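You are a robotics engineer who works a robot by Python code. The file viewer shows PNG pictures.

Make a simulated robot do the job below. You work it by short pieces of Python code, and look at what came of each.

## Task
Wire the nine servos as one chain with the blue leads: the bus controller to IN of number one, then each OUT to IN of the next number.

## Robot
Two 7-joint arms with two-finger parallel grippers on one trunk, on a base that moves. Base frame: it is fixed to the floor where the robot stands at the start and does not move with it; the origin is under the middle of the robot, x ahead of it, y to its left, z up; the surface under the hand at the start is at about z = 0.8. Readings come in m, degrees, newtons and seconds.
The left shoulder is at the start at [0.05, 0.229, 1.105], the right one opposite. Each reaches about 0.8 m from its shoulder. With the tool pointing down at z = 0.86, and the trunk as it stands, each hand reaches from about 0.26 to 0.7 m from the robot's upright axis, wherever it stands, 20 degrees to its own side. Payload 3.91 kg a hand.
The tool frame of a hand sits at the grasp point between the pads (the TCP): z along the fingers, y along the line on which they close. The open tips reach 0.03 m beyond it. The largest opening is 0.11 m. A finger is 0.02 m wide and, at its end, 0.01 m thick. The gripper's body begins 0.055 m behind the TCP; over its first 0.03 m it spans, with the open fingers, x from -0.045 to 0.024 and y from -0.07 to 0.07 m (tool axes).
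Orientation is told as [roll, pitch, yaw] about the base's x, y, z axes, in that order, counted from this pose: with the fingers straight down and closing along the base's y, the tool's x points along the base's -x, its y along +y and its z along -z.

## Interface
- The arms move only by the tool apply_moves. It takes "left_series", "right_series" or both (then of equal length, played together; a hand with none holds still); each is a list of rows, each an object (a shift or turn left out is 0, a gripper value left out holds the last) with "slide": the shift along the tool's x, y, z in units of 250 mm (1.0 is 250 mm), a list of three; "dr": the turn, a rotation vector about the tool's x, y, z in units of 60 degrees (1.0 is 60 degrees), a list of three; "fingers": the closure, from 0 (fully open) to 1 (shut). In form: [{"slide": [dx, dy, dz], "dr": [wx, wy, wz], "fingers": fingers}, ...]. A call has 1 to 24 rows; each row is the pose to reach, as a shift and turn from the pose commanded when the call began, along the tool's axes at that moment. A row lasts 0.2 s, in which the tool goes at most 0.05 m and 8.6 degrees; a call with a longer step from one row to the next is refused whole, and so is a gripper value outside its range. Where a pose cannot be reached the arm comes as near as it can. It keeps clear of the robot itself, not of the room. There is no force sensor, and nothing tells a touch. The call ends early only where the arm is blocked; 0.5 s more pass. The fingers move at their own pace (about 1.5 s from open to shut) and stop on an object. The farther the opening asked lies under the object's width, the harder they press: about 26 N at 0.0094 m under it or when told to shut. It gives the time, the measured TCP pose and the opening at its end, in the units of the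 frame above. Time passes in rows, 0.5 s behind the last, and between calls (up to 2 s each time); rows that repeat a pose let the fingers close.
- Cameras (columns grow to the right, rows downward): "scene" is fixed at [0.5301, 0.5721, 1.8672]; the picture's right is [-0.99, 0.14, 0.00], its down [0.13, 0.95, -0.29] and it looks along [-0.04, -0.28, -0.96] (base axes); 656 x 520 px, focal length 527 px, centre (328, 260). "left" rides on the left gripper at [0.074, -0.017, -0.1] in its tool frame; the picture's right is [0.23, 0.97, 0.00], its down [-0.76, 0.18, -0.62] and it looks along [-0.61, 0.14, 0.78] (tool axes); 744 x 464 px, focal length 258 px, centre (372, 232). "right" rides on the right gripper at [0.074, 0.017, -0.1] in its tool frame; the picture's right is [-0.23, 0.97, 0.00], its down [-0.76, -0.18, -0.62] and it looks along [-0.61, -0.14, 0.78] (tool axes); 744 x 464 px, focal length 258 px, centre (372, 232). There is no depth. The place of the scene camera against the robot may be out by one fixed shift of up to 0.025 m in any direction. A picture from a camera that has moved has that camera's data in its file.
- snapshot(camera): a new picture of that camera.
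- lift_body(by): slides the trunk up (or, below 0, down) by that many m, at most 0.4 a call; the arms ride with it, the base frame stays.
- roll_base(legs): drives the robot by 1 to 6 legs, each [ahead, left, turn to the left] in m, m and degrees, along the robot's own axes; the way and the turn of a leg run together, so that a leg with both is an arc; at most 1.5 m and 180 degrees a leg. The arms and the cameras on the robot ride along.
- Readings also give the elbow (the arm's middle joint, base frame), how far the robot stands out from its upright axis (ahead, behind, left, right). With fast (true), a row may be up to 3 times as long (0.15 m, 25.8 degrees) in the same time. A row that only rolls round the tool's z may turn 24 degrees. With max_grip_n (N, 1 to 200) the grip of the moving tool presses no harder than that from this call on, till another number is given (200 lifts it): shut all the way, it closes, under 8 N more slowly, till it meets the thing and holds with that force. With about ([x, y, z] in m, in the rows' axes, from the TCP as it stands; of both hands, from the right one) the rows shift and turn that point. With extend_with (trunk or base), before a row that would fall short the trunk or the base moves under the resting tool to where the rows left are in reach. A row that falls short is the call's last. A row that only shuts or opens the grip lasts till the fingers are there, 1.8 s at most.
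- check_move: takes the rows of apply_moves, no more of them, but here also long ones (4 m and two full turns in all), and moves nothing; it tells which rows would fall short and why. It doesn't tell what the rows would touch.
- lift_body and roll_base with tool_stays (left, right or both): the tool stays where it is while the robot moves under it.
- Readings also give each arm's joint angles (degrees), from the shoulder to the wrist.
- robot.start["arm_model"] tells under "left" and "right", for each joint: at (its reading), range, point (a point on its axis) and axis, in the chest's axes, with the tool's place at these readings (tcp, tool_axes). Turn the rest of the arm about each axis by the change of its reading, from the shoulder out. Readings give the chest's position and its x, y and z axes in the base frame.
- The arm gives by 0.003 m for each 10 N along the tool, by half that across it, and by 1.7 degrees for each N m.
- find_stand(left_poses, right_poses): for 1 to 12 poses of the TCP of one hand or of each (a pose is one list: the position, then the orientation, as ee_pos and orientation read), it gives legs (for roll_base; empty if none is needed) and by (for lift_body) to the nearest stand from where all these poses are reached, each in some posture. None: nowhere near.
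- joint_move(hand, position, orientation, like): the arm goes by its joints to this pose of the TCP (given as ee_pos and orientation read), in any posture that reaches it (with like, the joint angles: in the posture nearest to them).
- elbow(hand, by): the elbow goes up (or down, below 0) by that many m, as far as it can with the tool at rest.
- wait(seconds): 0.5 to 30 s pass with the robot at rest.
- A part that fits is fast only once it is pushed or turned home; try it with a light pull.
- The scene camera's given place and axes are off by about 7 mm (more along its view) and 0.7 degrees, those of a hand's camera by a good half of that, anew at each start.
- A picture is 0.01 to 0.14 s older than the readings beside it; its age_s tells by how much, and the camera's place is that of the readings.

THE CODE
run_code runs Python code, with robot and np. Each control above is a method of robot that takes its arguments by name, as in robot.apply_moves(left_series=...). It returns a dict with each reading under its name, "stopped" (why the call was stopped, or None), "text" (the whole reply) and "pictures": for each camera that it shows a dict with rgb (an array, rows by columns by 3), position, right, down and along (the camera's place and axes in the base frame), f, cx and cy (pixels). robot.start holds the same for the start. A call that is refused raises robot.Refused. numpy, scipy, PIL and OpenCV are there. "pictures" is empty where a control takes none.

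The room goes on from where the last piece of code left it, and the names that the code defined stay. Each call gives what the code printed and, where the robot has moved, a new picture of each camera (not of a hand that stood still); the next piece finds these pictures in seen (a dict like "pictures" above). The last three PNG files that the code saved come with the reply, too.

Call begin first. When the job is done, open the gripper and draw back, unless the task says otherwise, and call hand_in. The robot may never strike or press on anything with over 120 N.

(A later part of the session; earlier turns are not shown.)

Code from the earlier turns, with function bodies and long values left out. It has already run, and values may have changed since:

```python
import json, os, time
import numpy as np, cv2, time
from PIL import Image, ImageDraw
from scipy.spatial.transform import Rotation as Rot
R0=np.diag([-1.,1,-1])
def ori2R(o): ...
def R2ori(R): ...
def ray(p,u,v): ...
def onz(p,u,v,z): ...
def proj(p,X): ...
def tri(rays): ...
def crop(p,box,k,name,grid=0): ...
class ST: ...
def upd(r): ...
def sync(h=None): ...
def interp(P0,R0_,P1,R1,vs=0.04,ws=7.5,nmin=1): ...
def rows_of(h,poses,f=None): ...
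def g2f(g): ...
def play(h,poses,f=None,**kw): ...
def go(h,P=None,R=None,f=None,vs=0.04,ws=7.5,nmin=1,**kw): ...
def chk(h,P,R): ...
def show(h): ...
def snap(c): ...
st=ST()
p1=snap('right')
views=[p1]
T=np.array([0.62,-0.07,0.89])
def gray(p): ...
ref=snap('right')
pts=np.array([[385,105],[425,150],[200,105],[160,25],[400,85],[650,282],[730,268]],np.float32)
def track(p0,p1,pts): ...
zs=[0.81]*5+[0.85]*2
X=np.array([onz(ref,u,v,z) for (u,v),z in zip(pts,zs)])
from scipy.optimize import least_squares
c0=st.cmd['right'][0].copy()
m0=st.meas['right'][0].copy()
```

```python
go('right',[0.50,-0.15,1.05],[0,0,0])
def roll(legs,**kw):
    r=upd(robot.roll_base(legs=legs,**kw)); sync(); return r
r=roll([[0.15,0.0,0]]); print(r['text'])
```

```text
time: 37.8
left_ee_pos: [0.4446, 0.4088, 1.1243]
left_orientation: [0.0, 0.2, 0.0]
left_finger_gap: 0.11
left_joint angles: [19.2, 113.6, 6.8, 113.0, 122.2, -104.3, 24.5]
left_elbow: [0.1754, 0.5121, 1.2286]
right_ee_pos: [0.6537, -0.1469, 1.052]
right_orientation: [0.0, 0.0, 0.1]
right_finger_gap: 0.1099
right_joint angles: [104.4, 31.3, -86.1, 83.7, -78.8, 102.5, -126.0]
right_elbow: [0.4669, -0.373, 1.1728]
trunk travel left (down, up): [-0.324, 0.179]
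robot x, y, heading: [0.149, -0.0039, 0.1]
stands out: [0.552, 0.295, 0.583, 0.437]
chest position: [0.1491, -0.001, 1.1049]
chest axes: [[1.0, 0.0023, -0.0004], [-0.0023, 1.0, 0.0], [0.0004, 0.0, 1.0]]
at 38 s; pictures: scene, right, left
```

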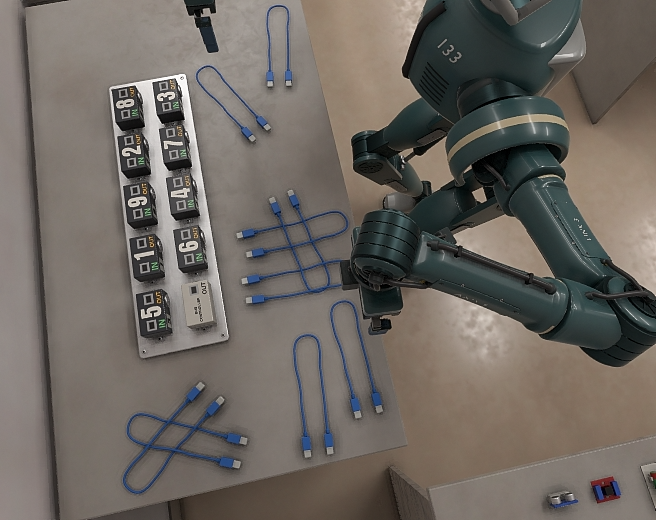

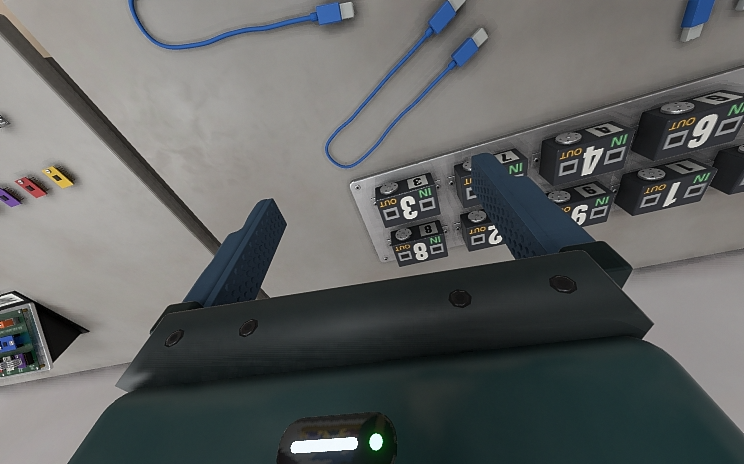

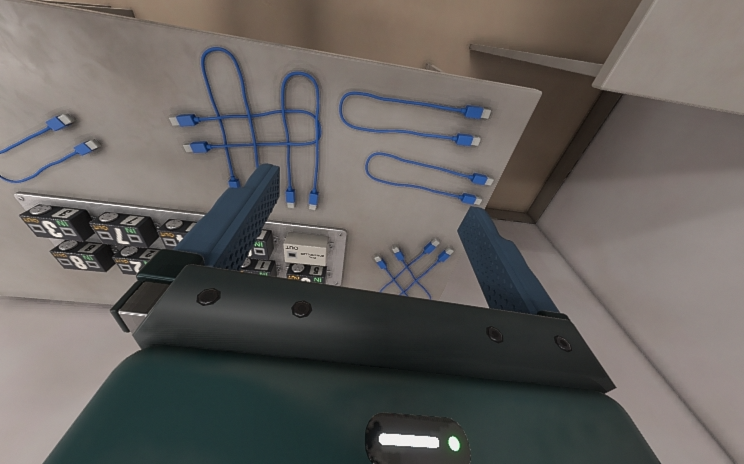

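```python
lib3 = r'''
from scipy.optimize import least_squares
AM=robot.start['arm_model']
def _rot(a,t):
    K=np.array([[0,-a[2],a[1]],[a[2],0,-a[0]],[-a[1],a[0],0]]); return np.eye(3)+np.sin(t)*K+(1-np.cos(t))*K@K
_A={h:dict(ax=[np.array(a)/np.linalg.norm(a) for a in AM[h]['axis']],pt=np.array(AM[h]['point']),at=np.array(AM[h]['at']),rg=np.array(AM[h]['range']),tcp=np.array(AM[h]['tcp']),R=np.array(AM[h]['tool_axes']).T) for h in AM}
def fk(h,q,full=False):
    A=_A[h]; R=np.eye(3); t=np.zeros(3); ps=[];axs=[]
    for i in range(7):
        ps.append(R@A['pt'][i]+t); axs.append(R@A['ax'][i])
        Ri=_rot(A['ax'][i],np.radians(q[i]-A['at'][i])); t=t+R@(A['pt'][i]-Ri@A['pt'][i]); R=R@Ri
    P=R@A['tcp']+t; Rt=R@A['R']
    return (P,Rt,np.array(ps),np.array(axs)) if full else (P,Rt)
def body():
    return np.array([st.base[0],st.base[1],st.chest[2],st.base[2]])
def toch(P,R,b=None):
    b=body() if b is None else b
    Rz=Rot.from_euler('z',b[3],degrees=True).as_matrix(); return Rz.T@(np.array(P)-b[:3]),Rz.T@R
def ik1(h,Pc,Rc,q0,it=60,center=0.0):
    A=_A[h]; q=np.array(q0,float); mid=A['rg'].mean(1); half=(A['rg'][:,1]-A['rg'][:,0])/2
    for k in range(it):
        P,R,ps,axs=fk(h,q,True)
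        e=np.r_[Pc-P,0.25*Rot.from_matrix(Rc@R.T).as_rotvec()]
        J=np.vstack([np.cross(axs,P-ps).T,0.25*axs.T])
        w=np.ones(7)
        for _ in range(2):
            Jw=J*w; Ji=Jw.T@np.linalg.inv(Jw@Jw.T+1e-4*np.eye(6)); dq=np.degrees(Ji@e)*w
            if center and k<it-8:
                x=(q-mid)/half; g=-center*x**5*half*0.1; dq=dq+w*((np.eye(7)-Ji@Jw)@g)
            hit=((q<=A['rg'][:,0]+1e-6)&(dq<0))|((q>=A['rg'][:,1]-1e-6)&(dq>0))
            if not hit.any(): break
            w[hit]=0
        m=np.abs(dq).max()
        if m>20: dq*=20/m
        q=np.clip(q+dq,A['rg'][:,0],A['rg'][:,1])
        if np.linalg.norm(e)<2e-4 and (not center or m<0.05): break
    P,R=fk(h,q); e=np.linalg.norm(np.r_[Pc-P,0.25*Rot.from_matrix(Rc@R.T).as_rotvec()])
    return q,e
def margin(h,q): A=_A[h]; return float(np.minimum(q-A['rg'][:,0],A['rg'][:,1]-q).min())
def iks(h,P,R,b=None,n=12,seed=0):
    Pc,Rc=toch(P,R,b); rs=np.random.RandomState(seed); A=_A[h]; out=[]
    for i in range(n):
        q0=st.q[h] if i==0 else A['rg'][:,0]+(A['rg'][:,1]-A['rg'][:,0])*(0.15+0.7*rs.rand(7))
        q,e=ik1(h,Pc,Rc,q0,center=1.0)
        if e<1.5e-3:
            if not any(np.abs(q-o[1]).max()<12 for o in out): out.append((margin(h,q),q,fk(h,q,True)[2][3]))
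    return sorted(out,key=lambda o:-o[0])
def tilt(yaw,th):
    # fingers lean by th toward the horizontal direction yaw; camera on the hand's (rear, lower) side for th>0
    return Rot.from_euler('z',yaw,degrees=True).as_matrix()@Rot.from_euler('y',-th,degrees=True).as_matrix()@R0
'''
open('lib3.py','w').write(lib3); exec(lib3)
print(fk('right',st.q['right'])[0]+st.chest, st.meas['right'][0])
print(tilt(0,40))
sv=[]
r=go('right',[0.80,-0.12,0.93],tilt(4,0)); show('right'); sv.append(snap('right'))
r=go('right',[0.80,-0.13,0.905],tilt(4,0)); show('right'); sv.append(snap('right'))
crop(sv[-1],(240,40,520,260),4.5,'a.png',grid=20)
```

```text
[ 0.6528 -0.149   1.0536] [ 0.6537 -0.1469  1.052 ]
[[-0.766   0.      0.6428]
 [ 0.      1.      0.    ]
 [-0.6428  0.     -0.766 ]]
right P [ 0.7978 -0.1178  0.9303] ori [0.2 0.2 4.1] err mm [-2.2  2.2  0.3] deg [0.19 0.21 0.1 ] gap 0.1099 q [91.7, -3.0, -91.2, 14.8, -88.1, 91.5, -166.1]
right P [ 0.7988 -0.1301  0.9032] ori [0.1 0.2 4. ] err mm [-1.2 -0.1 -1.8] deg [ 0.09  0.21 -0.  ] gap 0.1099 q [89.3, -0.2, -91.6, 18.2, -88.5, 89.0, -165.5]
at 40 s; pictures: scene, right, a.png
```

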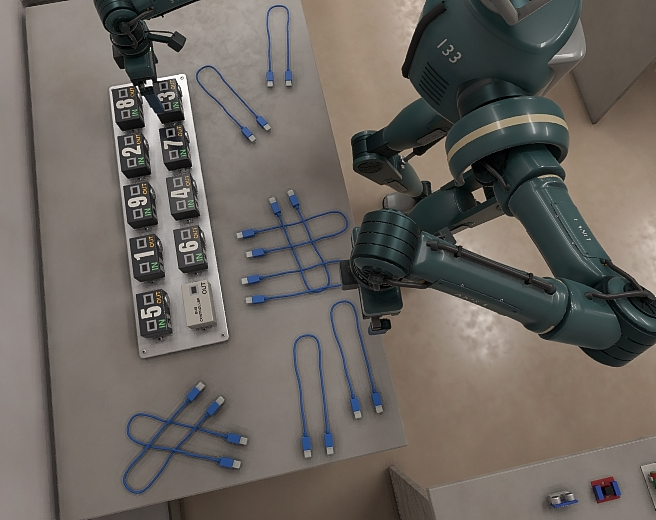

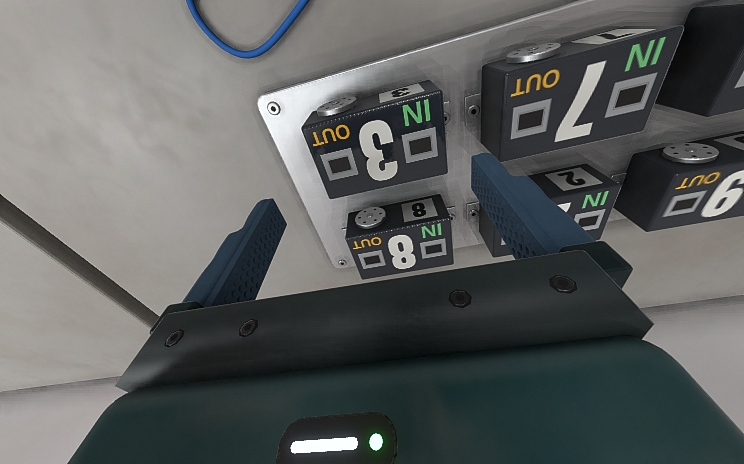

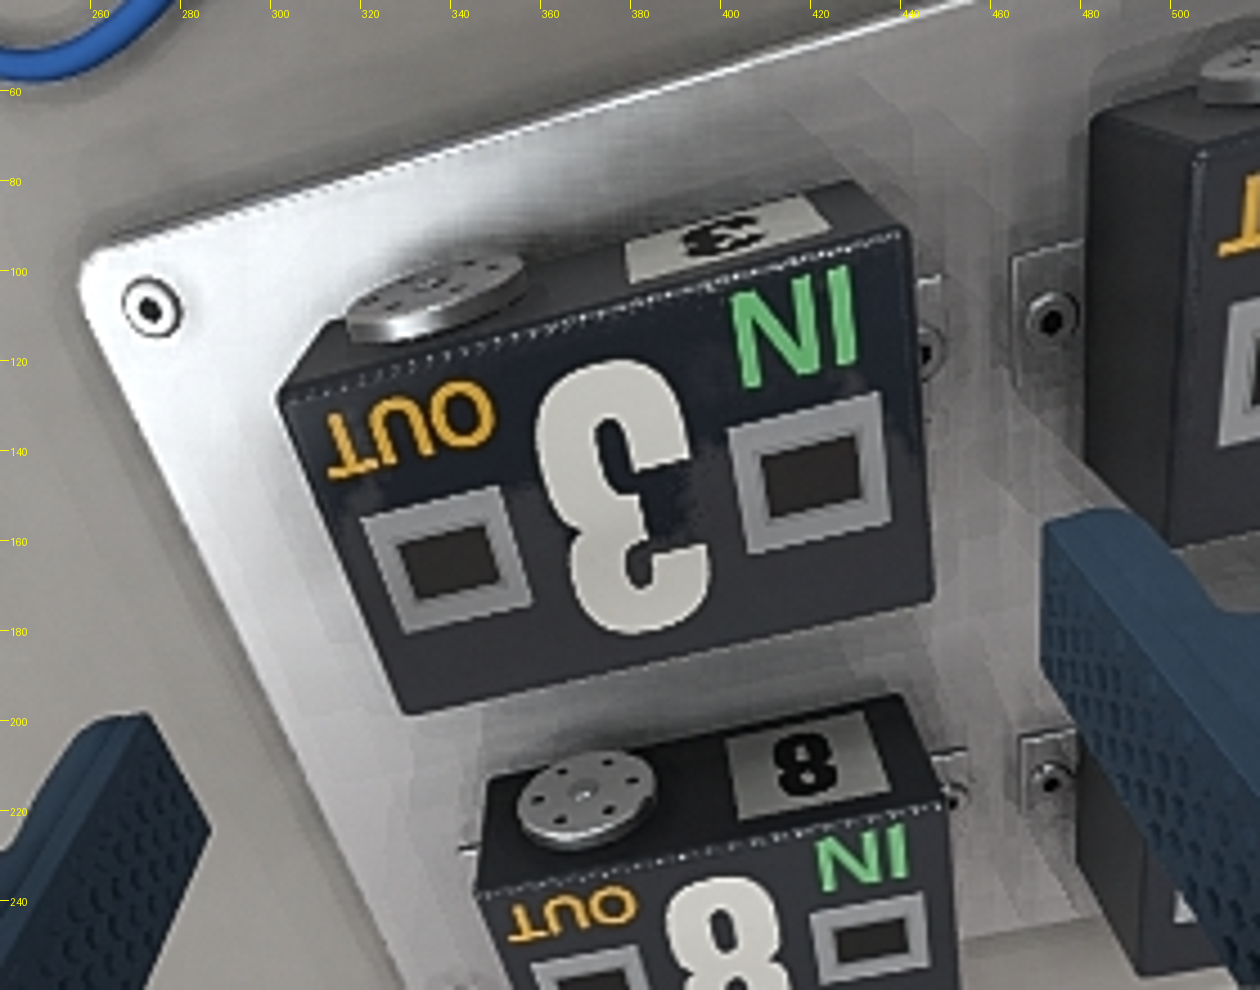

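```python
crop(sv[-1],(500,60,670,150),8,'a.png',grid=20)
def look(h,P,R,lst):
    go(h,P,R); upd(robot.wait(seconds=0.5)); lst.append(snap(h)); show(h)
for P,R in [([0.80,-0.08,0.93],tilt(20,15)),([0.83,-0.06,0.92],tilt(4,40)),([0.84,-0.0,0.96],tilt(40,30)),([0.82,0.06,0.96],tilt(60,15)),([0.82,0.10,0.93],tilt(20,35)),([0.80,0.0,1.0],tilt(20,10)),([0.83,-0.1,0.96],tilt(-25,35))]:
    t=chk('right',P,R); print(t)
    if 'every row' in t: look('right',P,R,sv)
def sheet(lst,name,cols=2,k=1):
    ims=[Image.fromarray(p['rgb'] if isinstance(p,dict) else p) for p in lst]; w,h=ims[0].size; w=int(w*k);h=int(h*k)
    S=Image.new('RGB',(w*cols,h*((len(ims)+cols-1)//cols)))
    for i,m in enumerate(ims): S.paste(m.resize((w,h),Image.LANCZOS),((i%cols)*w,(i//cols)*h))
    S.save(name)
sheet(sv[2:],'b.png',cols=3,k=0.75)
```

```text
every row is in reach
right P [ 0.7984 -0.0787  0.931 ] ori [  0.1 -15.1  19.7] err mm [-1.6  1.3  1. ] deg [ 0.12 -0.06 -0.27] gap 0.1099 q [91.7, 11.5, -91.4, 50.7, -93.2, 76.0, -159.8]
every row is in reach
right P [ 0.8302 -0.0612  0.9218] ori [ -0.3 -39.9   4.5] err mm [ 0.2 -1.2  1.8] deg [-0.24  0.08  0.31] gap 0.1099 q [90.7, 14.6, -98.7, 65.5, -119.5, 57.5, -121.6]
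right hand would fall short: row 1 (row 1: joint 7 at its end (1 is at the shoulder); short by 0.012 m and 7.0 degrees; another posture of the arm reaches the last pose; with extend_with the robot looks for a place from which the rows are in reach)
right hand would fall short: row 1 (row 1: joint 7 at its end (1 is at the shoulder); short by 0.057 m and 28.0 degrees; no clear posture reaches the last pose from here; it does with the base 0.1 m ahead and 0.0 to the left; it does with the tool turned by [8.0, -28.0, -5.0] degrees about the base axes; with extend_with the robot looks for a place from which the rows are in reach)
every row is in reach
right P [0.8209 0.1012 0.9289] ori [ -0.2 -34.9  19.8] err mm [ 0.9  1.2 -1.1] deg [-0.19  0.04 -0.31] gap 0.1099 q [88.9, -12.9, -93.2, 33.3, -106.1, 56.8, -147.7]
right hand would fall short: row 1 (row 1: joint 7 at its end (1 is at the shoulder); short by 0.007 m and 2.0 degrees; the last pose is in reach with the trunk moved by 0.05 m; with extend_with the robot looks for a place from which the rows are in reach)
every row is in reach
right P [ 0.8298 -0.0969  0.9612] ori [ -0.2 -35.2 -24.8] err mm [-0.2  3.1  1.2] deg [-0.23 -0.11  0.08] gap 0.1099 q [96.2, 8.2, -100.1, 55.0, -113.9, 75.9, -103.6]
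at 47 s; pictures: scene, right, a.png, b.png
```

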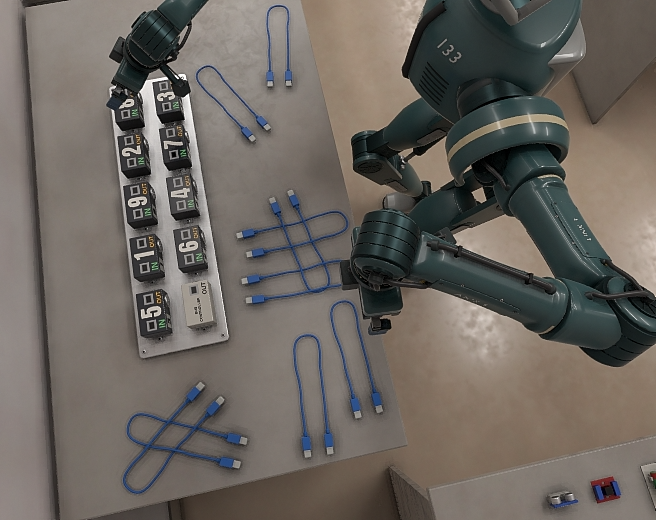

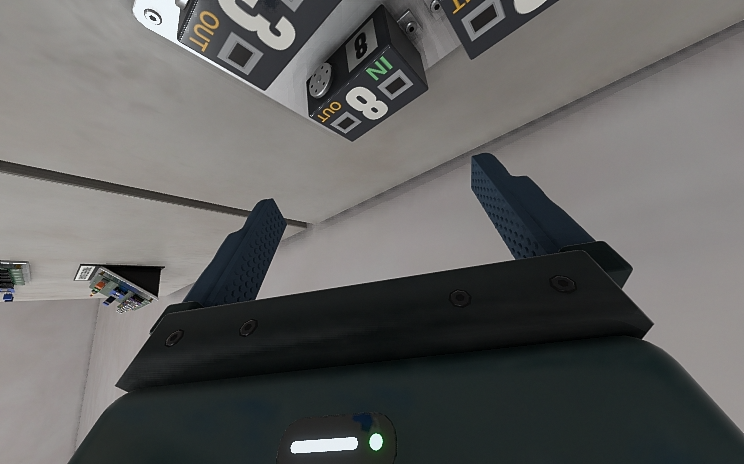

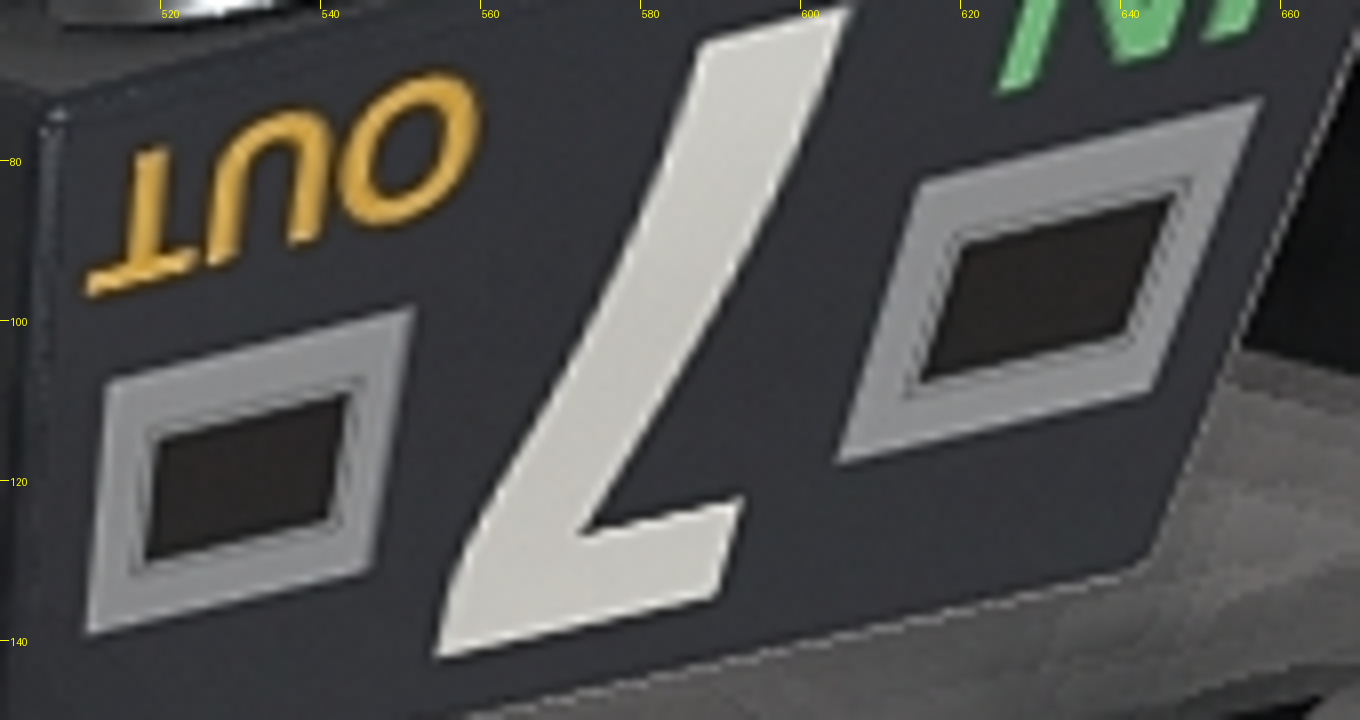

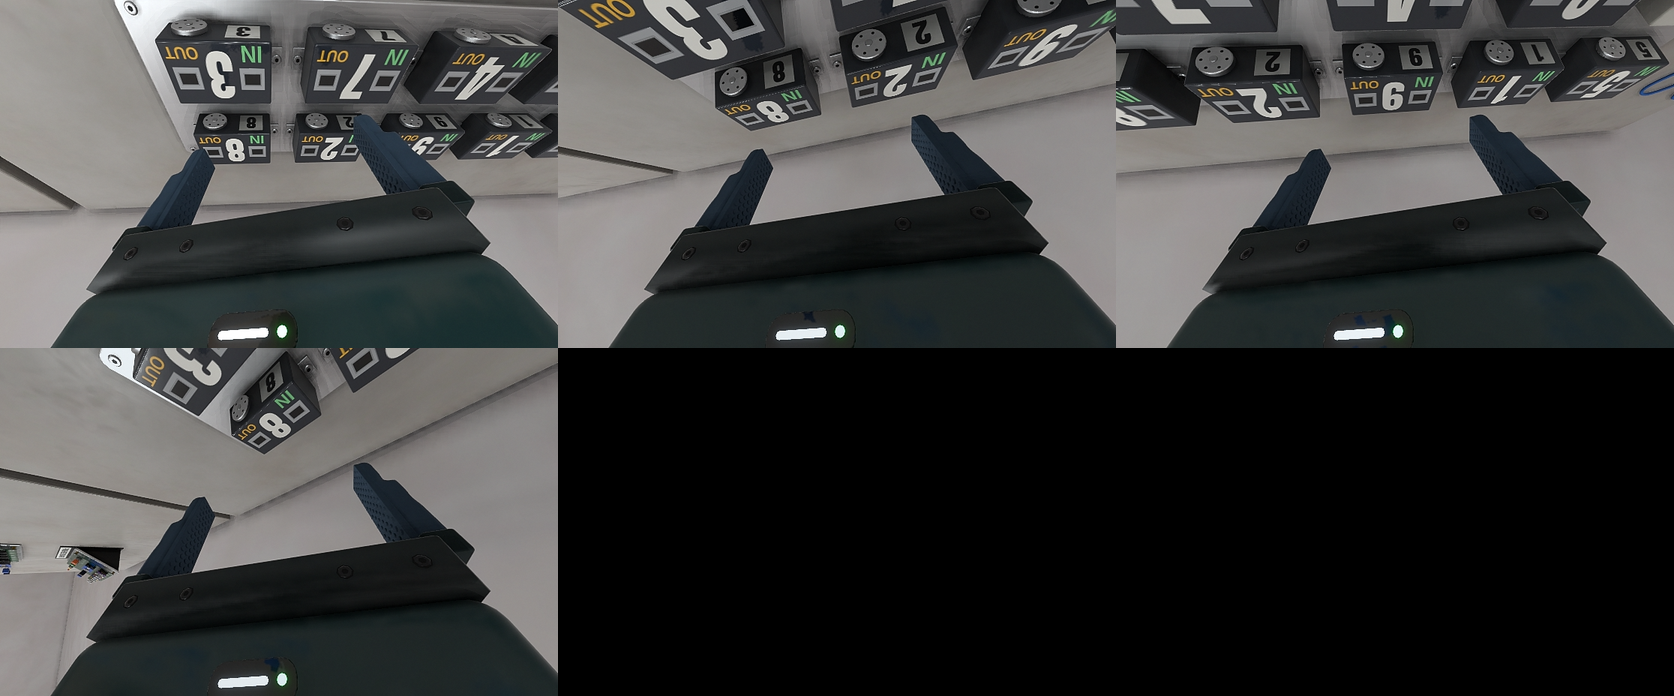

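```python
crop(sv[2],(210,40,560,230),4,'a.png',grid=20)
crop(sv[0],(260,60,560,250),4,'b.png',grid=20)
for p in sv:
    P,R=p['meas']; Rc=np.array([p['right'],p['down'],p['along']]).T
    print(R.T@(p['position']-P), Rot.from_matrix(R.T@Rc).as_rotvec(degrees=True))
print(os.listdir('pics')[:10])
```

```text
[ 0.073   0.0168 -0.1   ] [-27.3945 -34.4573  98.7975]
[ 0.0723  0.0184 -0.1019] [-27.2975 -34.4767  98.6796]
[ 0.0734  0.0173 -0.1009] [-27.3043 -34.6622  98.619 ]
[ 0.0743  0.0173 -0.0992] [-27.4717 -34.6362  98.7186]
[ 0.0737  0.0165 -0.1012] [-27.503  -34.5358  98.6793]
[ 0.0738  0.0165 -0.101 ] [-27.4139 -34.658   98.7336]
['001_scene.png', '090_right.png', '007_left.json', '083_left.json', '078_right.png', '001_right.png', '056_right.png', '083_right.json', '016_right.json', '004_right.png']
at 47 s; pictures: a.png, b.png
```

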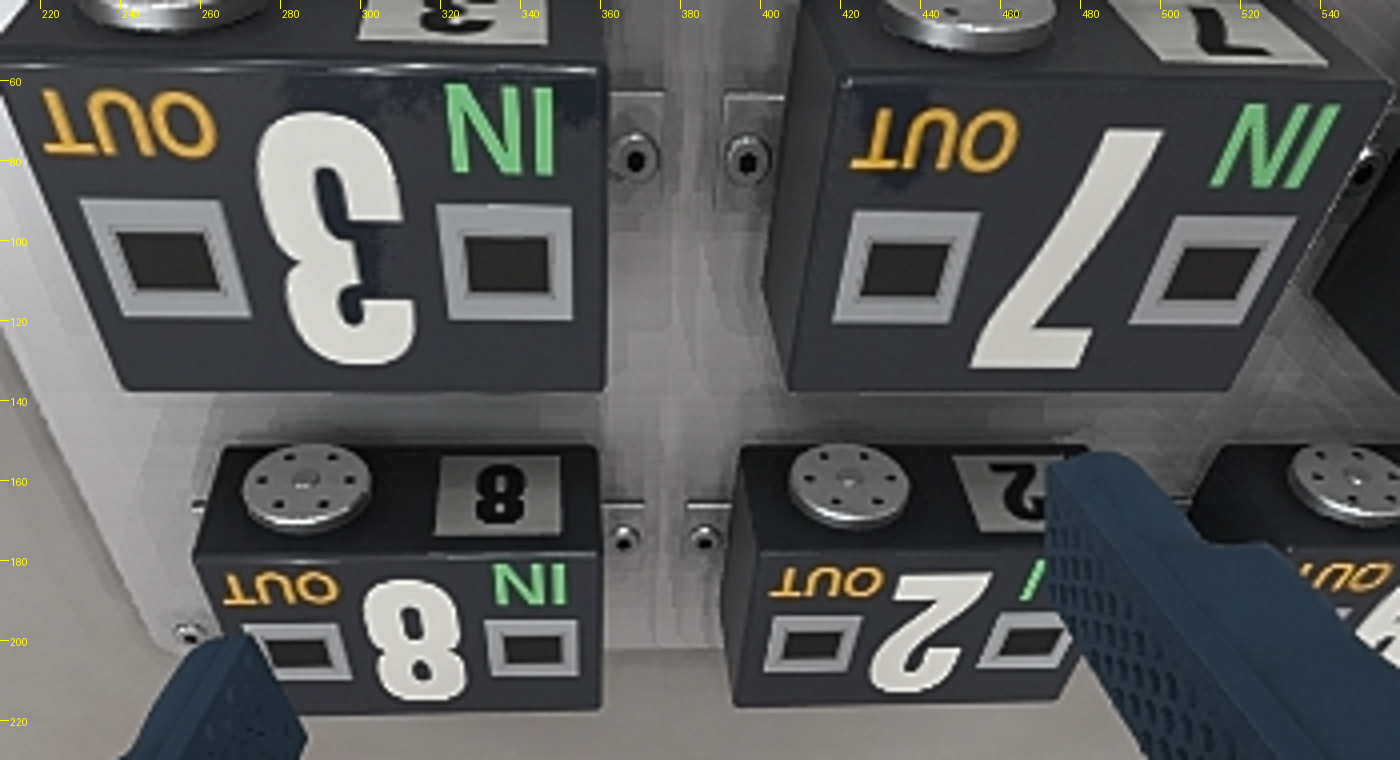

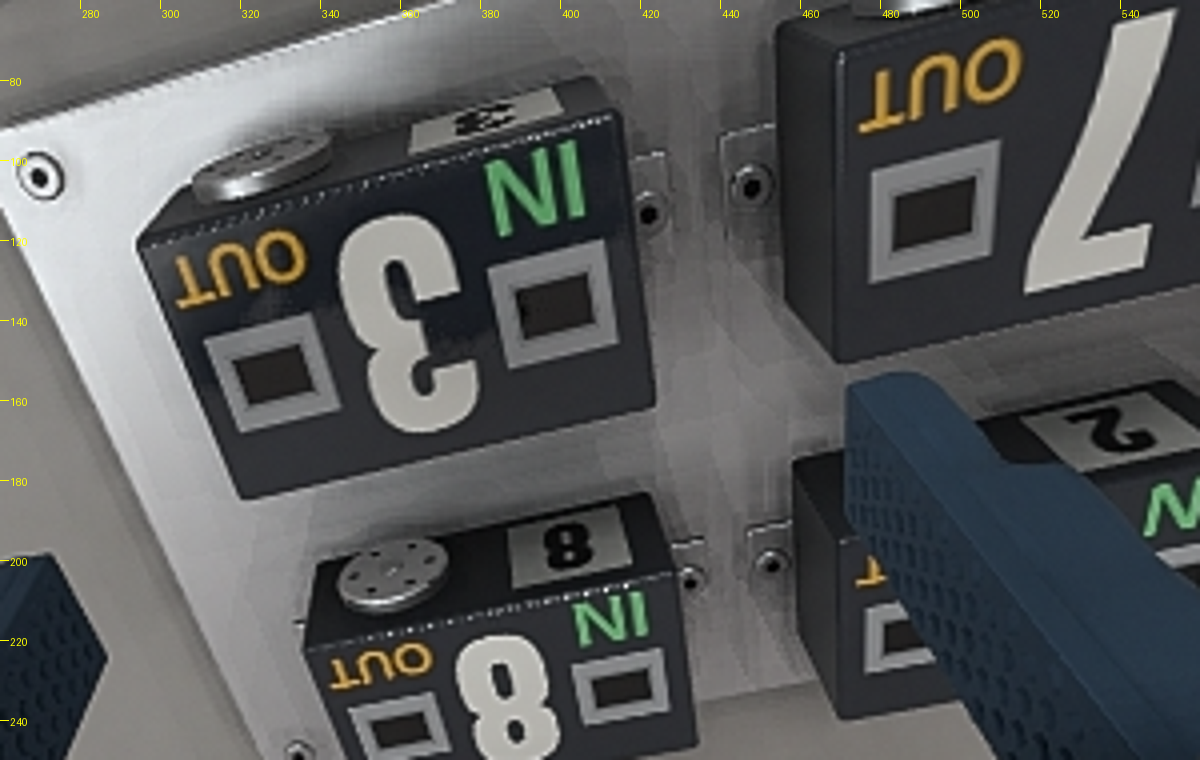

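```python
c2=[(80,199),(219,201),(251,318),(123,317)]; c0=[(204,340),(312,313),(341,409),(242,434)]; c1=[(361,519),(499,486),(532,603),(406,634)]
Xs=[]
for a,b,c in zip(c2,c0,c1):
    X,e=tri([ray(sv[2],210+a[0]/4,40+a[1]/4),ray(sv[0],260+b[0]/4,60+b[1]/4),ray(sv[1],240+c[0]/4.5,40+c[1]/4.5)]); print(X,np.round(e,4)); Xs.append(X)
print(np.mean(Xs,0))
for nm,pp in dict(s3o=(169,260),s3i=(508,263),s7o=(906,269),s7i=(1211,271),s8i=(533,648),s2o=(812,645)).items():
    print(nm,onz(sv[2],210+pp[0]/4,40+pp[1]/4,np.mean(Xs,0)[2]))
```

```text
[ 0.7822 -0.1598  0.8465] [0.001  0.0003 0.0009]
[ 0.7802 -0.1395  0.8474] [0.0011 0.0004 0.0009]
[ 0.7982 -0.1382  0.8477] [0.0009 0.0003 0.0007]
[ 0.7998 -0.1578  0.8481] [0.0013 0.0004 0.0009]
[ 0.7901 -0.1488  0.8474]
s3o [ 0.7891 -0.1496  0.8474]
s3i [ 0.7847 -0.0978  0.8474]
s7o [ 0.7797 -0.034   0.8474]
s7i [0.7753 0.0171 0.8474]
s8i [ 0.8721 -0.0909  0.8474]
s2o [ 0.8671 -0.0273  0.8474]
at 47 s; pictures: none, as the robot has not moved
```

```python
lib4 = r'''
from scipy.ndimage import map_coordinates, gaussian_filter
NAMES=[['3','7','4','6','C'],['8','2','9','1','5']]
def bR(B): return Rot.from_euler('z',B['yaw'],degrees=True).as_matrix()
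def sockets(B):
    out={}; R=bR(B)
    for r in range(2):
        for k in range(5):
            for j,t in enumerate('oi'):
                n=NAMES[r][k]+t
                if n=='Ci': continue
                l=np.array([r*B['row'],k*B['pitch']+j*B['io'],0.])
                if n=='Co': l=l+np.array([B['cx'],B['cy'],B['cz']])
                out[n]=np.array([B['x'],B['y'],B['z']])+R@l
    return out
def rect(c,R,hx,hy): return np.array([c+R@np.array([sx*hx,sy*hy,0]) for sx,sy in[(-1,-1),(-1,1),(1,1),(1,-1)]])
def nomHE(h):
    p=robot.start['pictures'][h]
    s=1 if h=='right' else -1
    al=np.array([-0.6067,-0.1414*s,0.7823]); al/=np.linalg.norm(al)
    ri=np.array([-0.227*s,0.9739,0]); ri-=al*(ri@al); ri/=np.linalg.norm(ri)
    return np.array([0.074,0.0172*s,-0.1005]),np.array([ri,np.cross(al,ri),al]).T
def toolpose(p):
    # mean of the TCP reading and the pose implied by the camera reading
    t0,Rh=nomHE(p['hand']); P,R=p['meas']
    Rc=np.array([p['right'],p['down'],p['along']]).T
    R2=Rot.from_matrix(Rc@Rh.T); Rm=Rot.from_matrix(R); R=(Rm*Rot.from_rotvec(0.5*(Rm.inv()*R2).as_rotvec())).as_matrix()
    return 0.5*(P+np.array(p['position'])-R@t0),R
def dpose(P,R,d): return P+np.array(d[:3])*1e-3, Rot.from_rotvec(np.radians(d[3:6])).as_matrix()@R
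def camof(h,P,R,he=None):
    he=HE[h] if he is None else he
    t,Rh=dpose(*nomHE(h),he); Rc=R@Rh
    return dict(position=P+R@t,right=Rc[:,0],down=Rc[:,1],along=Rc[:,2],f=257.7,cx=372.,cy=232.)
def cam(p):
    P,R=p.get('fit') or toolpose(p); c=camof(p['hand'],P,R); c['rgb']=p['rgb']; return c
def chan(p,k):
    if '_'+k not in p:
        a=p['rgb'].astype(np.float32)
        p['_'+k]={'g':lambda:a.mean(2),'r':lambda:a[...,0],'b':lambda:a[...,2]-a[...,0],'mn':lambda:a.min(2)}[k]()
    return p['_'+k]
def samp(img,uv): return map_coordinates(img,[uv[...,1]-0.5,uv[...,0]-0.5],order=1,mode='nearest')
def findedge(img,uv,nrm,rng,sign,thr):
    # strongest step of the given sign along nrm; returns offsets, strength
    s=np.arange(-rng-1.5,rng+1.51,0.25); prof=samp(img,uv[:,None,:]+s[None,:,None]*nrm[:,None,:])
    prof=gaussian_filter(prof,(0,1.6),mode='nearest'); g=np.gradient(prof,0.25,axis=1); g=g*sign if sign else np.abs(g)
    gi=g[:,6:-6]; i=gi.argmax(1)+6; a,b,c=[g[np.arange(len(i)),i+k] for k in(-1,0,1)]
    off=s[i]+0.25*np.clip(0.5*(a-c)/np.minimum(a-2*b+c,-1e-6),-1,1)
    ok=(b>thr)&(b>=a)&(b>=c)
    return off,ok,b
def inimg(uv,m=3): return (uv[...,0]>m)&(uv[...,0]<744-m)&(uv[...,1]>m)&(uv[...,1]<464-m)
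def sock_edges(p,c,B,rng=2.0,names=None,mask=None):
    obs=[]; R=bR(B); img=chan(p,'r'); bl=chan(p,'b')
    for n,X in sockets(B).items():
        if names is not None and n not in names: continue
        if (X-c['position'])@c['along']<0.04 or np.linalg.norm(X-c['position'])>0.36: continue
        for kind,(hx,hy,sg) in enumerate([(B['ox'],B['oy'],-1),(B['ix'],B['iy'],1)]):
            if n=='Co' and kind==0: continue
            Q=rect(X,R,hx,hy); q=proj(c,Q); ctr=q.mean(0)
            if min(np.linalg.norm(q[0]-q[1]),np.linalg.norm(q[1]-q[2]))<3.5: continue
            for e in range(4):
                a,b=q[e],q[(e+1)%4]; L=np.linalg.norm(b-a); m=int(np.clip(L/3,2,6))
                t=np.linspace(0.22,0.78,m); uv=a+t[:,None]*(b-a); nr=np.array([(b-a)[1],-(b-a)[0]])/L
                if nr@((a+b)/2-ctr)<0: nr=-nr
                off,ok,stg=findedge(img,uv,np.tile(nr,(m,1)),rng,sg,14)
                w=uv+off[:,None]*nr
                ok&=inimg(uv)&(np.abs(samp(bl,w+1.5*nr))<22)&(np.abs(samp(bl,w-1.5*nr))<22)
                ok&=~gripmask(p,uv)
                if mask is not None: ok&=~mask(uv)
                for k in np.where(ok)[0]: obs.append((n,kind,e,w[k],nr))
    return obs
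def gripmask(p,uv):
    h=p['hand']; c=camof(h,np.zeros(3),np.eye(3)); key='_gm'
    if key not in p:
        M=np.zeros((464,744),np.uint8); g=p['gap']/2
        boxes=[((-0.045,0.026),(-0.075,0.075),(-0.085,-0.053))]
        for s in(-1,1):
            boxes+=[((-0.011,0.011),(s*(g-0.001),s*(g+0.011)),(0.0,0.031)),((-0.012,0.012),(s*(g-0.001),s*(g+0.02)),(-0.055,0.01))]
        for bx in boxes:
            X=np.array([[x,y,z] for x in bx[0] for y in bx[1] for z in bx[2]]); q=proj(c,X)
            cv2.fillConvexPoly(M,cv2.convexHull(np.round(q).astype(np.int32)),1)
        M[340:]=1
        p[key]=cv2.dilate(M,np.ones((5,5),np.uint8))
    return p[key][np.clip(uv[:,1].astype(int),0,463),np.clip(uv[:,0].astype(int),0,743)]>0
def sock_res(c,B,obs):
    if not obs: return np.zeros(0)
    S=sockets(B); R=bR(B); sg=np.array([(-1,-1),(-1,1),(1,1),(1,-1)])
    X=np.array([S[o[0]] for o in obs]); k=np.array([o[1] for o in obs]); e=np.array([o[2] for o in obs]); w=np.array([o[3] for o in obs]); nr=np.array([o[4] for o in obs])
    hh=np.array([[B['ox'],B['oy']],[B['ix'],B['iy']]])[k]
    a=proj(c,X+(sg[e]*hh)@R[:,:2].T); b=proj(c,X+(sg[(e+1)%4]*hh)@R[:,:2].T)
    d=b-a; n=np.stack([d[:,1],-d[:,0]],1); n/=np.linalg.norm(n,axis=1)[:,None]; n*=np.sign((n*nr).sum(1))[:,None]
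    return ((w-a)*n).sum(1)-B.get('bias',0)*np.where(k==0,1,-1)
def coarse(p,c,B,rng=10):
    # picture shift that best matches bright frames with dark holes
    img=chan(p,'r'); R=bR(B); pos=[];neg=[]
    for n,X in sockets(B).items():
        if (X-c['position'])@c['along']<0.04 or np.linalg.norm(X-c['position'])>0.3 or n=='Co': continue
        def ring(hx,hy):
            Q=rect(X,R,hx,hy); return proj(c,np.vstack([Q[i]+(Q[(i+1)%4]-Q[i])*t for i in range(4) for t in(0,.33,.66)]))
        a=ring((B['ox']+B['ix'])/2,(B['oy']+B['iy'])/2); b=ring(B['ix']*.6,B['iy']*.6); d=ring(B['ox']+.002,B['oy']+.0015)
        ok=inimg(a,8)&~gripmask(p,a)
        pos.append(a[ok]); neg+= [b[ok],d[ok]]
    pos=np.vstack(pos);neg=np.vstack(neg); best=(-1e9,0,0)
    im=np.minimum(img,130)
    for dx in range(-rng,rng+1):
        for dy in range(-rng,rng+1):
            sc=samp(im,pos+[dx,dy]).mean()-samp(im,neg+[dx,dy]).mean()
            if sc>best[0]: best=(sc,dx,dy)
    return best
def overlay(p,c,B,box,k,name=None,polys=()):
    im=crop(p,box,k,None,grid=20); d=ImageDraw.Draw(im); R=bR(B)
    def pl(Q,col,closed=True):
        if ((Q-c['position'])@c['along']).min()<0.02: return
        q=(proj(c,Q)-box[:2])*k; q=[tuple(x) for x in q]; d.line(q+q[:1] if closed else q,fill=col,width=1)
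    for n,X in sockets(B).items():
        pl(rect(X,R,B['ox'],B['oy']),'red'); pl(rect(X,R,B['ix'],B['iy']),'lime')
    for Q,col in polys: pl(np.array(Q),col)
    if name: im.save(name)
    return im
'''
open('lib4.py','w').write(lib4); exec(lib4)
HE={'left':np.zeros(6),'right':np.zeros(6)}
B=dict(x=0.7897,y=-0.1492,z=0.8474,yaw=4.6,row=0.088,pitch=0.116,io=0.052,ox=0.009,oy=0.0103,ix=0.0048,iy=0.0062,cx=0,cy=0,cz=0,bias=0)
for p in sv: print(coarse(p,cam(p),B))
overlay(sv[2],cam(sv[2]),B,(200,40,744,240),3,'a.png')
overlay(sv[4],cam(sv[4]),B,(0,40,744,240),2.2,'b.png')
```

```text
(np.float32(86.86278), 1, 0)
(np.float32(83.57728), -1, 0)
(np.float32(83.82257), -1, -1)
(np.float32(82.55574), -1, -3)
(np.float32(83.99776), 0, -2)
(np.float32(85.46784), 2, -2)
at 47 s; pictures: a.png, b.png
```

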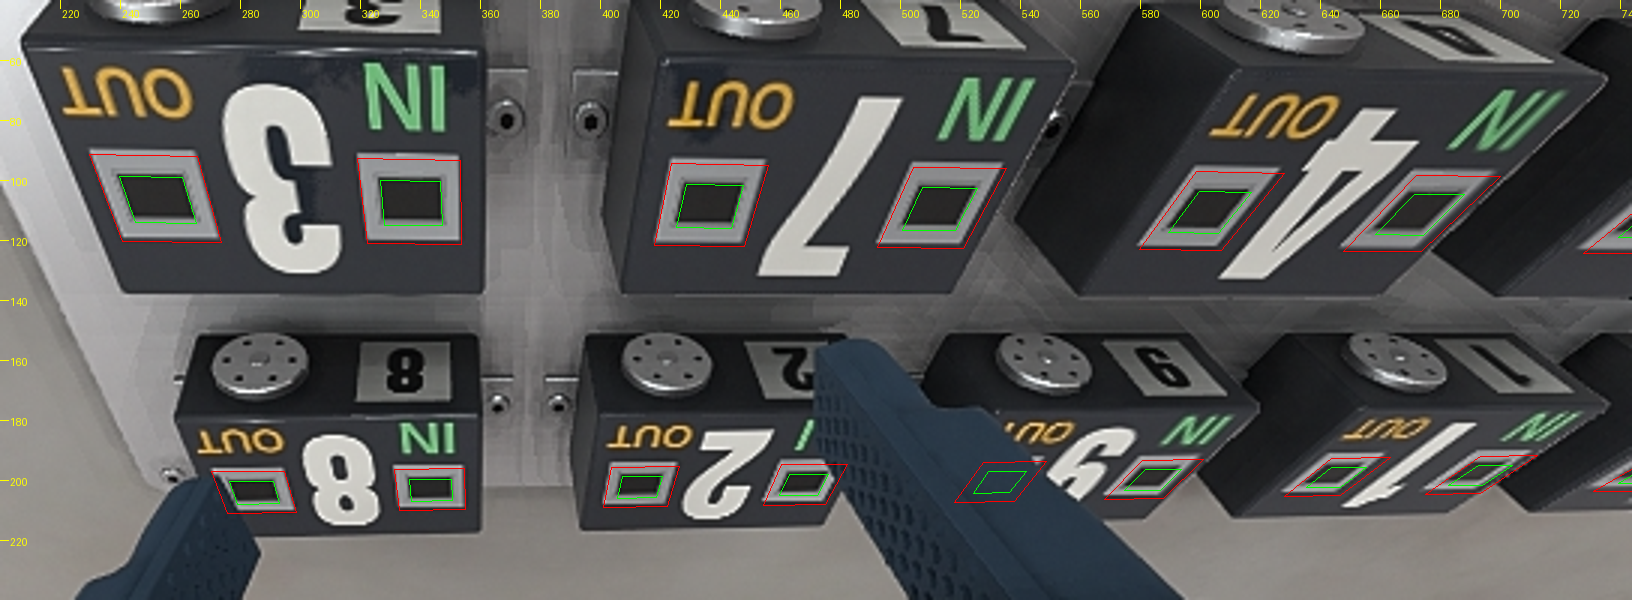

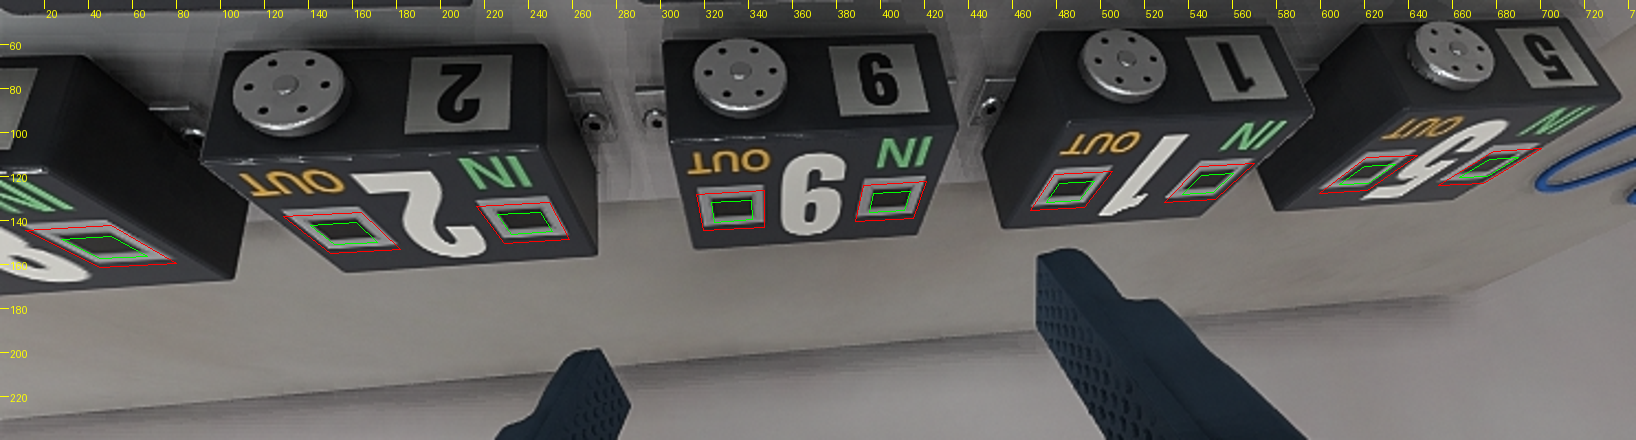

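```python
look('right',[0.74,-0.10,0.97],tilt(0,10),sv)
look('right',[0.72,-0.05,0.92],tilt(0,25),sv)
look('right',[0.74,-0.02,0.95],tilt(-35,15),sv)
go('right',[0.60,-0.25,1.05],tilt(0,10))
lv=[]
for P,R in [([0.72,0.30,1.0],tilt(4,10)),([0.77,0.30,0.93],tilt(4,10)),([0.78,0.25,0.92],tilt(-20,10)),([0.83,0.22,0.92],tilt(4,40)),([0.74,0.15,0.91],tilt(4,35)),([0.78,0.33,0.96],tilt(40,25)),([0.76,0.22,0.96],tilt(-40,20)),([0.74,0.20,0.97],tilt(30,0)),([0.72,0.3,0.94],tilt(0,-10))]:
    t=chk('left',P,R); print(t)
    if 'every row' in t: look('left',P,R,lv)
sheet(lv,'b.png',cols=3,k=0.75)
```

```text
right P [ 0.7408 -0.1001  0.971 ] ori [ 0.1 -9.7  0.1] err mm [ 0.8 -0.1  1. ] deg [0.1  0.3  0.12] gap 0.1099 q [96.8, 19.7, -91.4, 68.7, -91.8, 86.7, -130.9]
right P [ 0.7157 -0.0504  0.9188] ori [ -0.2 -24.9  -0.1] err mm [-4.3 -0.4 -1.2] deg [-0.18  0.1  -0.18] gap 0.1099 q [93.6, 20.0, -97.3, 86.6, -109.9, 74.9, -109.3]
right P [ 0.7386 -0.0202  0.951 ] ori [ -0.2 -14.8 -34.9] err mm [-1.4 -0.2  1. ] deg [-0.04  0.27  0.05] gap 0.1099 q [95.0, 3.0, -93.1, 57.4, -99.1, 90.3, -90.8]
every row is in reach
left P [0.7207 0.3007 1.0001] ori [ -0.1 -10.3   4.2] err mm [0.7 0.7 0.1] deg [-0.08 -0.31  0.18] gap 0.11 q [-52.3, 143.8, 40.9, 77.6, 120.3, -66.5, 29.4]
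left hand would fall short: row 1 (row 1: joint 1, 2 at its end (1 is at the shoulder); short by 0.016 m and 0.0 degrees; another posture of the arm reaches the last pose; with extend_with the robot looks for a place from which the rows are in reach)
left hand would fall short: row 1 (row 1: joint 1, 2 at its end (1 is at the shoulder); short by 0.046 m and 10.0 degrees; another posture of the arm reaches the last pose; with extend_with the robot looks for a place from which the rows are in reach)
left hand would fall short: row 1 (row 1: joint 1, 2 at its end (1 is at the shoulder); short by 0.054 m and 11.0 degrees; another posture of the arm reaches the last pose; with extend_with the robot looks for a place from which the rows are in reach)
left hand would fall short: row 1 (row 1: joint 1, 2 at its end (1 is at the shoulder); short by 0.042 m and 6.0 degrees; another posture of the arm reaches the last pose; with extend_with the robot looks for a place from which the rows are in reach)
every row is in reach
left P [0.7825 0.3315 0.9608] ori [ -0.1 -25.   40.2] err mm [2.5 1.5 0.8] deg [-0.07 -0.06  0.16] gap 0.11 q [-66.1, 146.8, 50.6, 69.1, 93.9, -65.8, 73.6]
every row is in reach
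left P [0.7598 0.221  0.9607] ori [  0.1 -20.  -39.8] err mm [-0.2  1.   0.7] deg [ 0.07 -0.06  0.23] gap 0.11 q [-67.0, 145.2, 56.4, 73.2, 118.1, -57.7, -11.3]
left hand would fall short: row 1 (row 1: joint 1, 2 at its end (1 is at the shoulder); short by 0.023 m and 56.0 degrees; another posture of the arm reaches the last pose; with extend_with the robot looks for a place from which the rows are in reach)
left hand would fall short: row 1 (row 1: joint 1, 2 at its end (1 is at the shoulder); short by 0.056 m and 31.0 degrees; another posture of the arm reaches the last pose; with extend_with the robot looks for a place from which the rows are in reach)
at 62 s; pictures: scene, right, left, b.png
```

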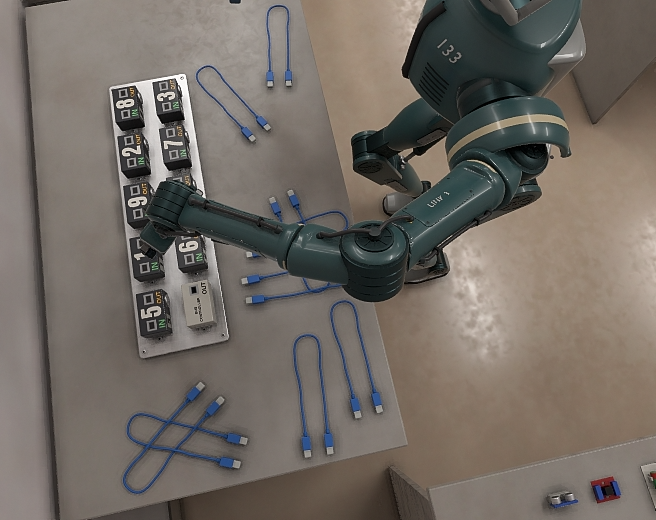

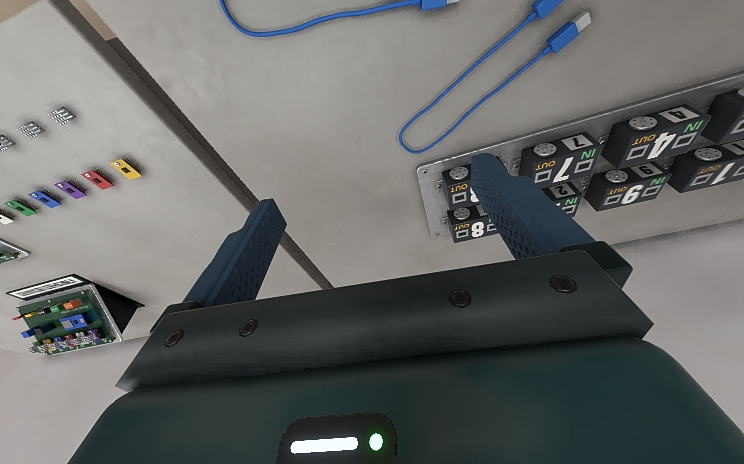

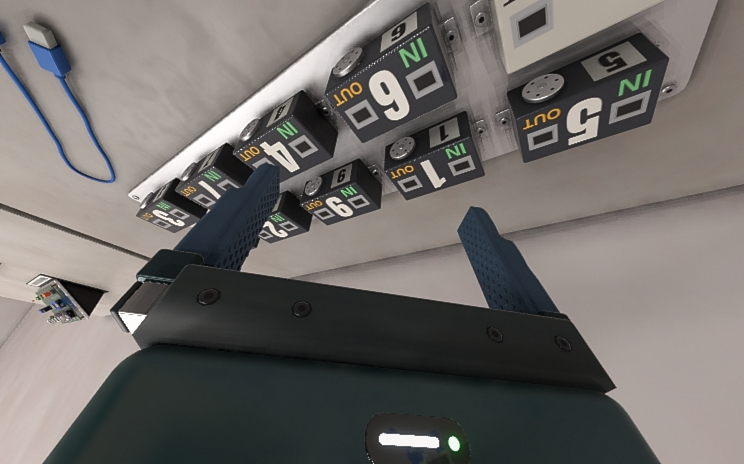

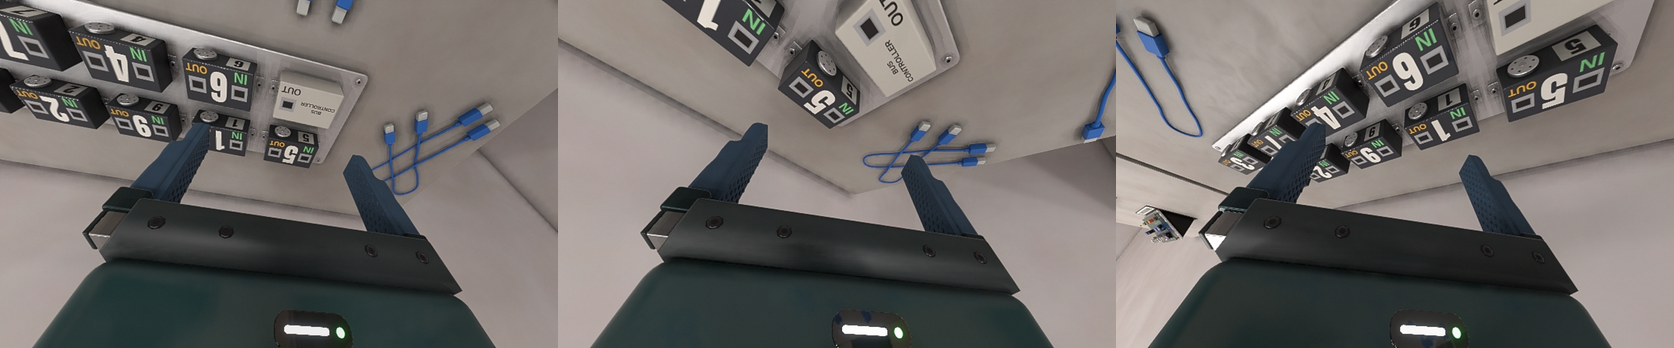

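```python
for h,P,R in [('left',[0.75,0.28,0.89],tilt(4.5,40)),('left',[0.84,0.2,0.89],tilt(4.5,40)),('left',[0.62,0.3,0.83],tilt(4.5,-50)),('left',[0.62,0.3,0.83],tilt(184.5,-50)),('left',[0.62,0.3,0.83],tilt(90,-50)),('left',[0.62,0.3,0.83],tilt(-90,-50)),('right',[0.77,-0.1,0.89],tilt(4.5,40)),('right',[0.62,-0.1,0.83],tilt(4.5,-50)),('right',[0.62,-0.1,0.83],tilt(184.5,-50))]:
    print(h,P,R[:,2].round(2),'camera side',R[:,0].round(2))
    for m,q,e in iks(h,P,R,n=16)[:4]: print('   ',round(m),q.round(),e.round(2))
```

```text
left [0.75, 0.28, 0.89] [ 0.64  0.05 -0.77] camera side [-0.76 -0.06 -0.64]
    41 [ 52.  44. -49.  95.  37. -74.  43.] [ 0.24  0.43 -0.13]
    36 [  88.   51. -100.   96. -128.   56. -117.] [ 0.26  0.46 -0.01]
    31 [ 38.  28. -22.  95.  23. -84.  25.] [ 0.24  0.37 -0.21]
    25 [ 34.   7.  -0.  95.   4. -90.   4.] [ 0.24  0.27 -0.24]
left [0.84, 0.2, 0.89] [ 0.64  0.05 -0.77] camera side [-0.76 -0.06 -0.64]
    51 [ 75.  28. -77.  68.  46. -62.  50.] [ 0.33  0.36 -0.07]
    43 [ 61.  21. -48.  68.  29. -72.  37.] [ 0.31  0.33 -0.13]
    42 [  91.   28. -105.   68. -118.   51. -120.] [ 0.33  0.36 -0.  ]
    35 [ 54.  12. -28.  68.  15. -76.  25.] [ 0.31  0.28 -0.17]
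left [0.62, 0.3, 0.83] [-0.76 -0.06 -0.64] camera side [-0.64 -0.05  0.77]
    0 [  85.   22. -125.   34.  -50.  115. -168.] [ 0.34  0.33 -0.04]
    0 [ 84.  -7. 120.  34.  50. 115. 160.] [ 0.36  0.21 -0.04]
    0 [  84.   -7.  120.   34. -130. -115.  -20.] [ 0.36  0.21 -0.04]
    0 [  85.   22. -125.   34.  130. -115.   12.] [ 0.34  0.33 -0.04]
left [0.62, 0.3, 0.83] [ 0.76  0.06 -0.64] camera side [0.64 0.05 0.77]
    20 [  25.   65.  -48.  124.   15.  -61. -112.] [ 0.12  0.5  -0.13]
    20 [  44.   69.  -70.  124.   14.  -59. -103.] [ 0.14  0.51 -0.09]
    5 [-61. 135.  17. 124.   5. -51. -48.] [0.25 0.44 0.09]
    0 [ 10. -23.  27. 124.  -1. -77. 148.] [ 0.12  0.12 -0.28]
left [0.62, 0.3, 0.83] [-0.   -0.77 -0.64] camera side [-0.   -0.64  0.77]
    44 [ 58.  63. -72.  78. -50.  71. -91.] [ 0.19  0.5  -0.08]
    41 [ 50.  61. -60.  78. -56.  74. -88.] [ 0.18  0.49 -0.1 ]
    34 [ 39.  56. -41.  78. -66.  81. -85.] [ 0.18  0.48 -0.13]
    28 [ 33.  51. -28.  78. 106. -87.  98.] [ 0.17  0.46 -0.16]
left [0.62, 0.3, 0.83] [-0.    0.77 -0.64] camera side [-0.    0.64  0.77]
    8 [  89.   31. -117.   91.   65. -107.  -27.] [ 0.33  0.37 -0.01]
    7 [  25.  -16.    2.   91.  -69. -104. -111.] [ 0.19  0.14 -0.26]
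    6 [  88.   31. -115.   91. -116.  109.  152.] [ 0.32  0.38 -0.02]
    2 [ 26. -21.   7.  91. 106.  99.  67.] [ 0.19  0.12 -0.25]
right [0.77, -0.1, 0.89] [ 0.64  0.05 -0.77] camera side [-0.76 -0.06 -0.64]
    38 [  92.   27. -105.   86. -126.   57. -109.] [ 0.34 -0.35  0.  ]
    36 [ 57.  20. -53.  86.  28. -79.  43.] [ 0.3  -0.32 -0.15]
    29 [ 44.   6. -29.  86.  10. -86.  25.] [ 0.28 -0.25 -0.21]
right [0.62, -0.1, 0.83] [-0.76 -0.06 -0.64] camera side [-0.64 -0.05  0.77]
    0 [  84.   -5. -136.   24.  -34.  115. -161.] [ 0.35 -0.19 -0.05]
    0 [  86.  -20.  147.   25. -144. -115.    2.] [ 0.34 -0.13 -0.04]
    0 [  84.   -5. -136.   24.  146. -115.   19.] [ 0.35 -0.19 -0.05]
right [0.62, -0.1, 0.83] [ 0.76  0.06 -0.64] camera side [0.64 0.05 0.77]
    24 [  45.   37.  -71.  120.    7.  -80. -109.] [ 0.24 -0.4  -0.18]
    24 [ 56.  39. -83. 120.  10. -79. -99.] [ 0.26 -0.41 -0.14]
    1 [  0. -13. -15. 120. 163.  74.   3.] [ 0.07 -0.15 -0.3 ]
    0 [  78.   37. -108.  120. -164.   75.   99.] [ 0.3  -0.4  -0.06]
at 62 s; pictures: none, as the robot has not moved
```

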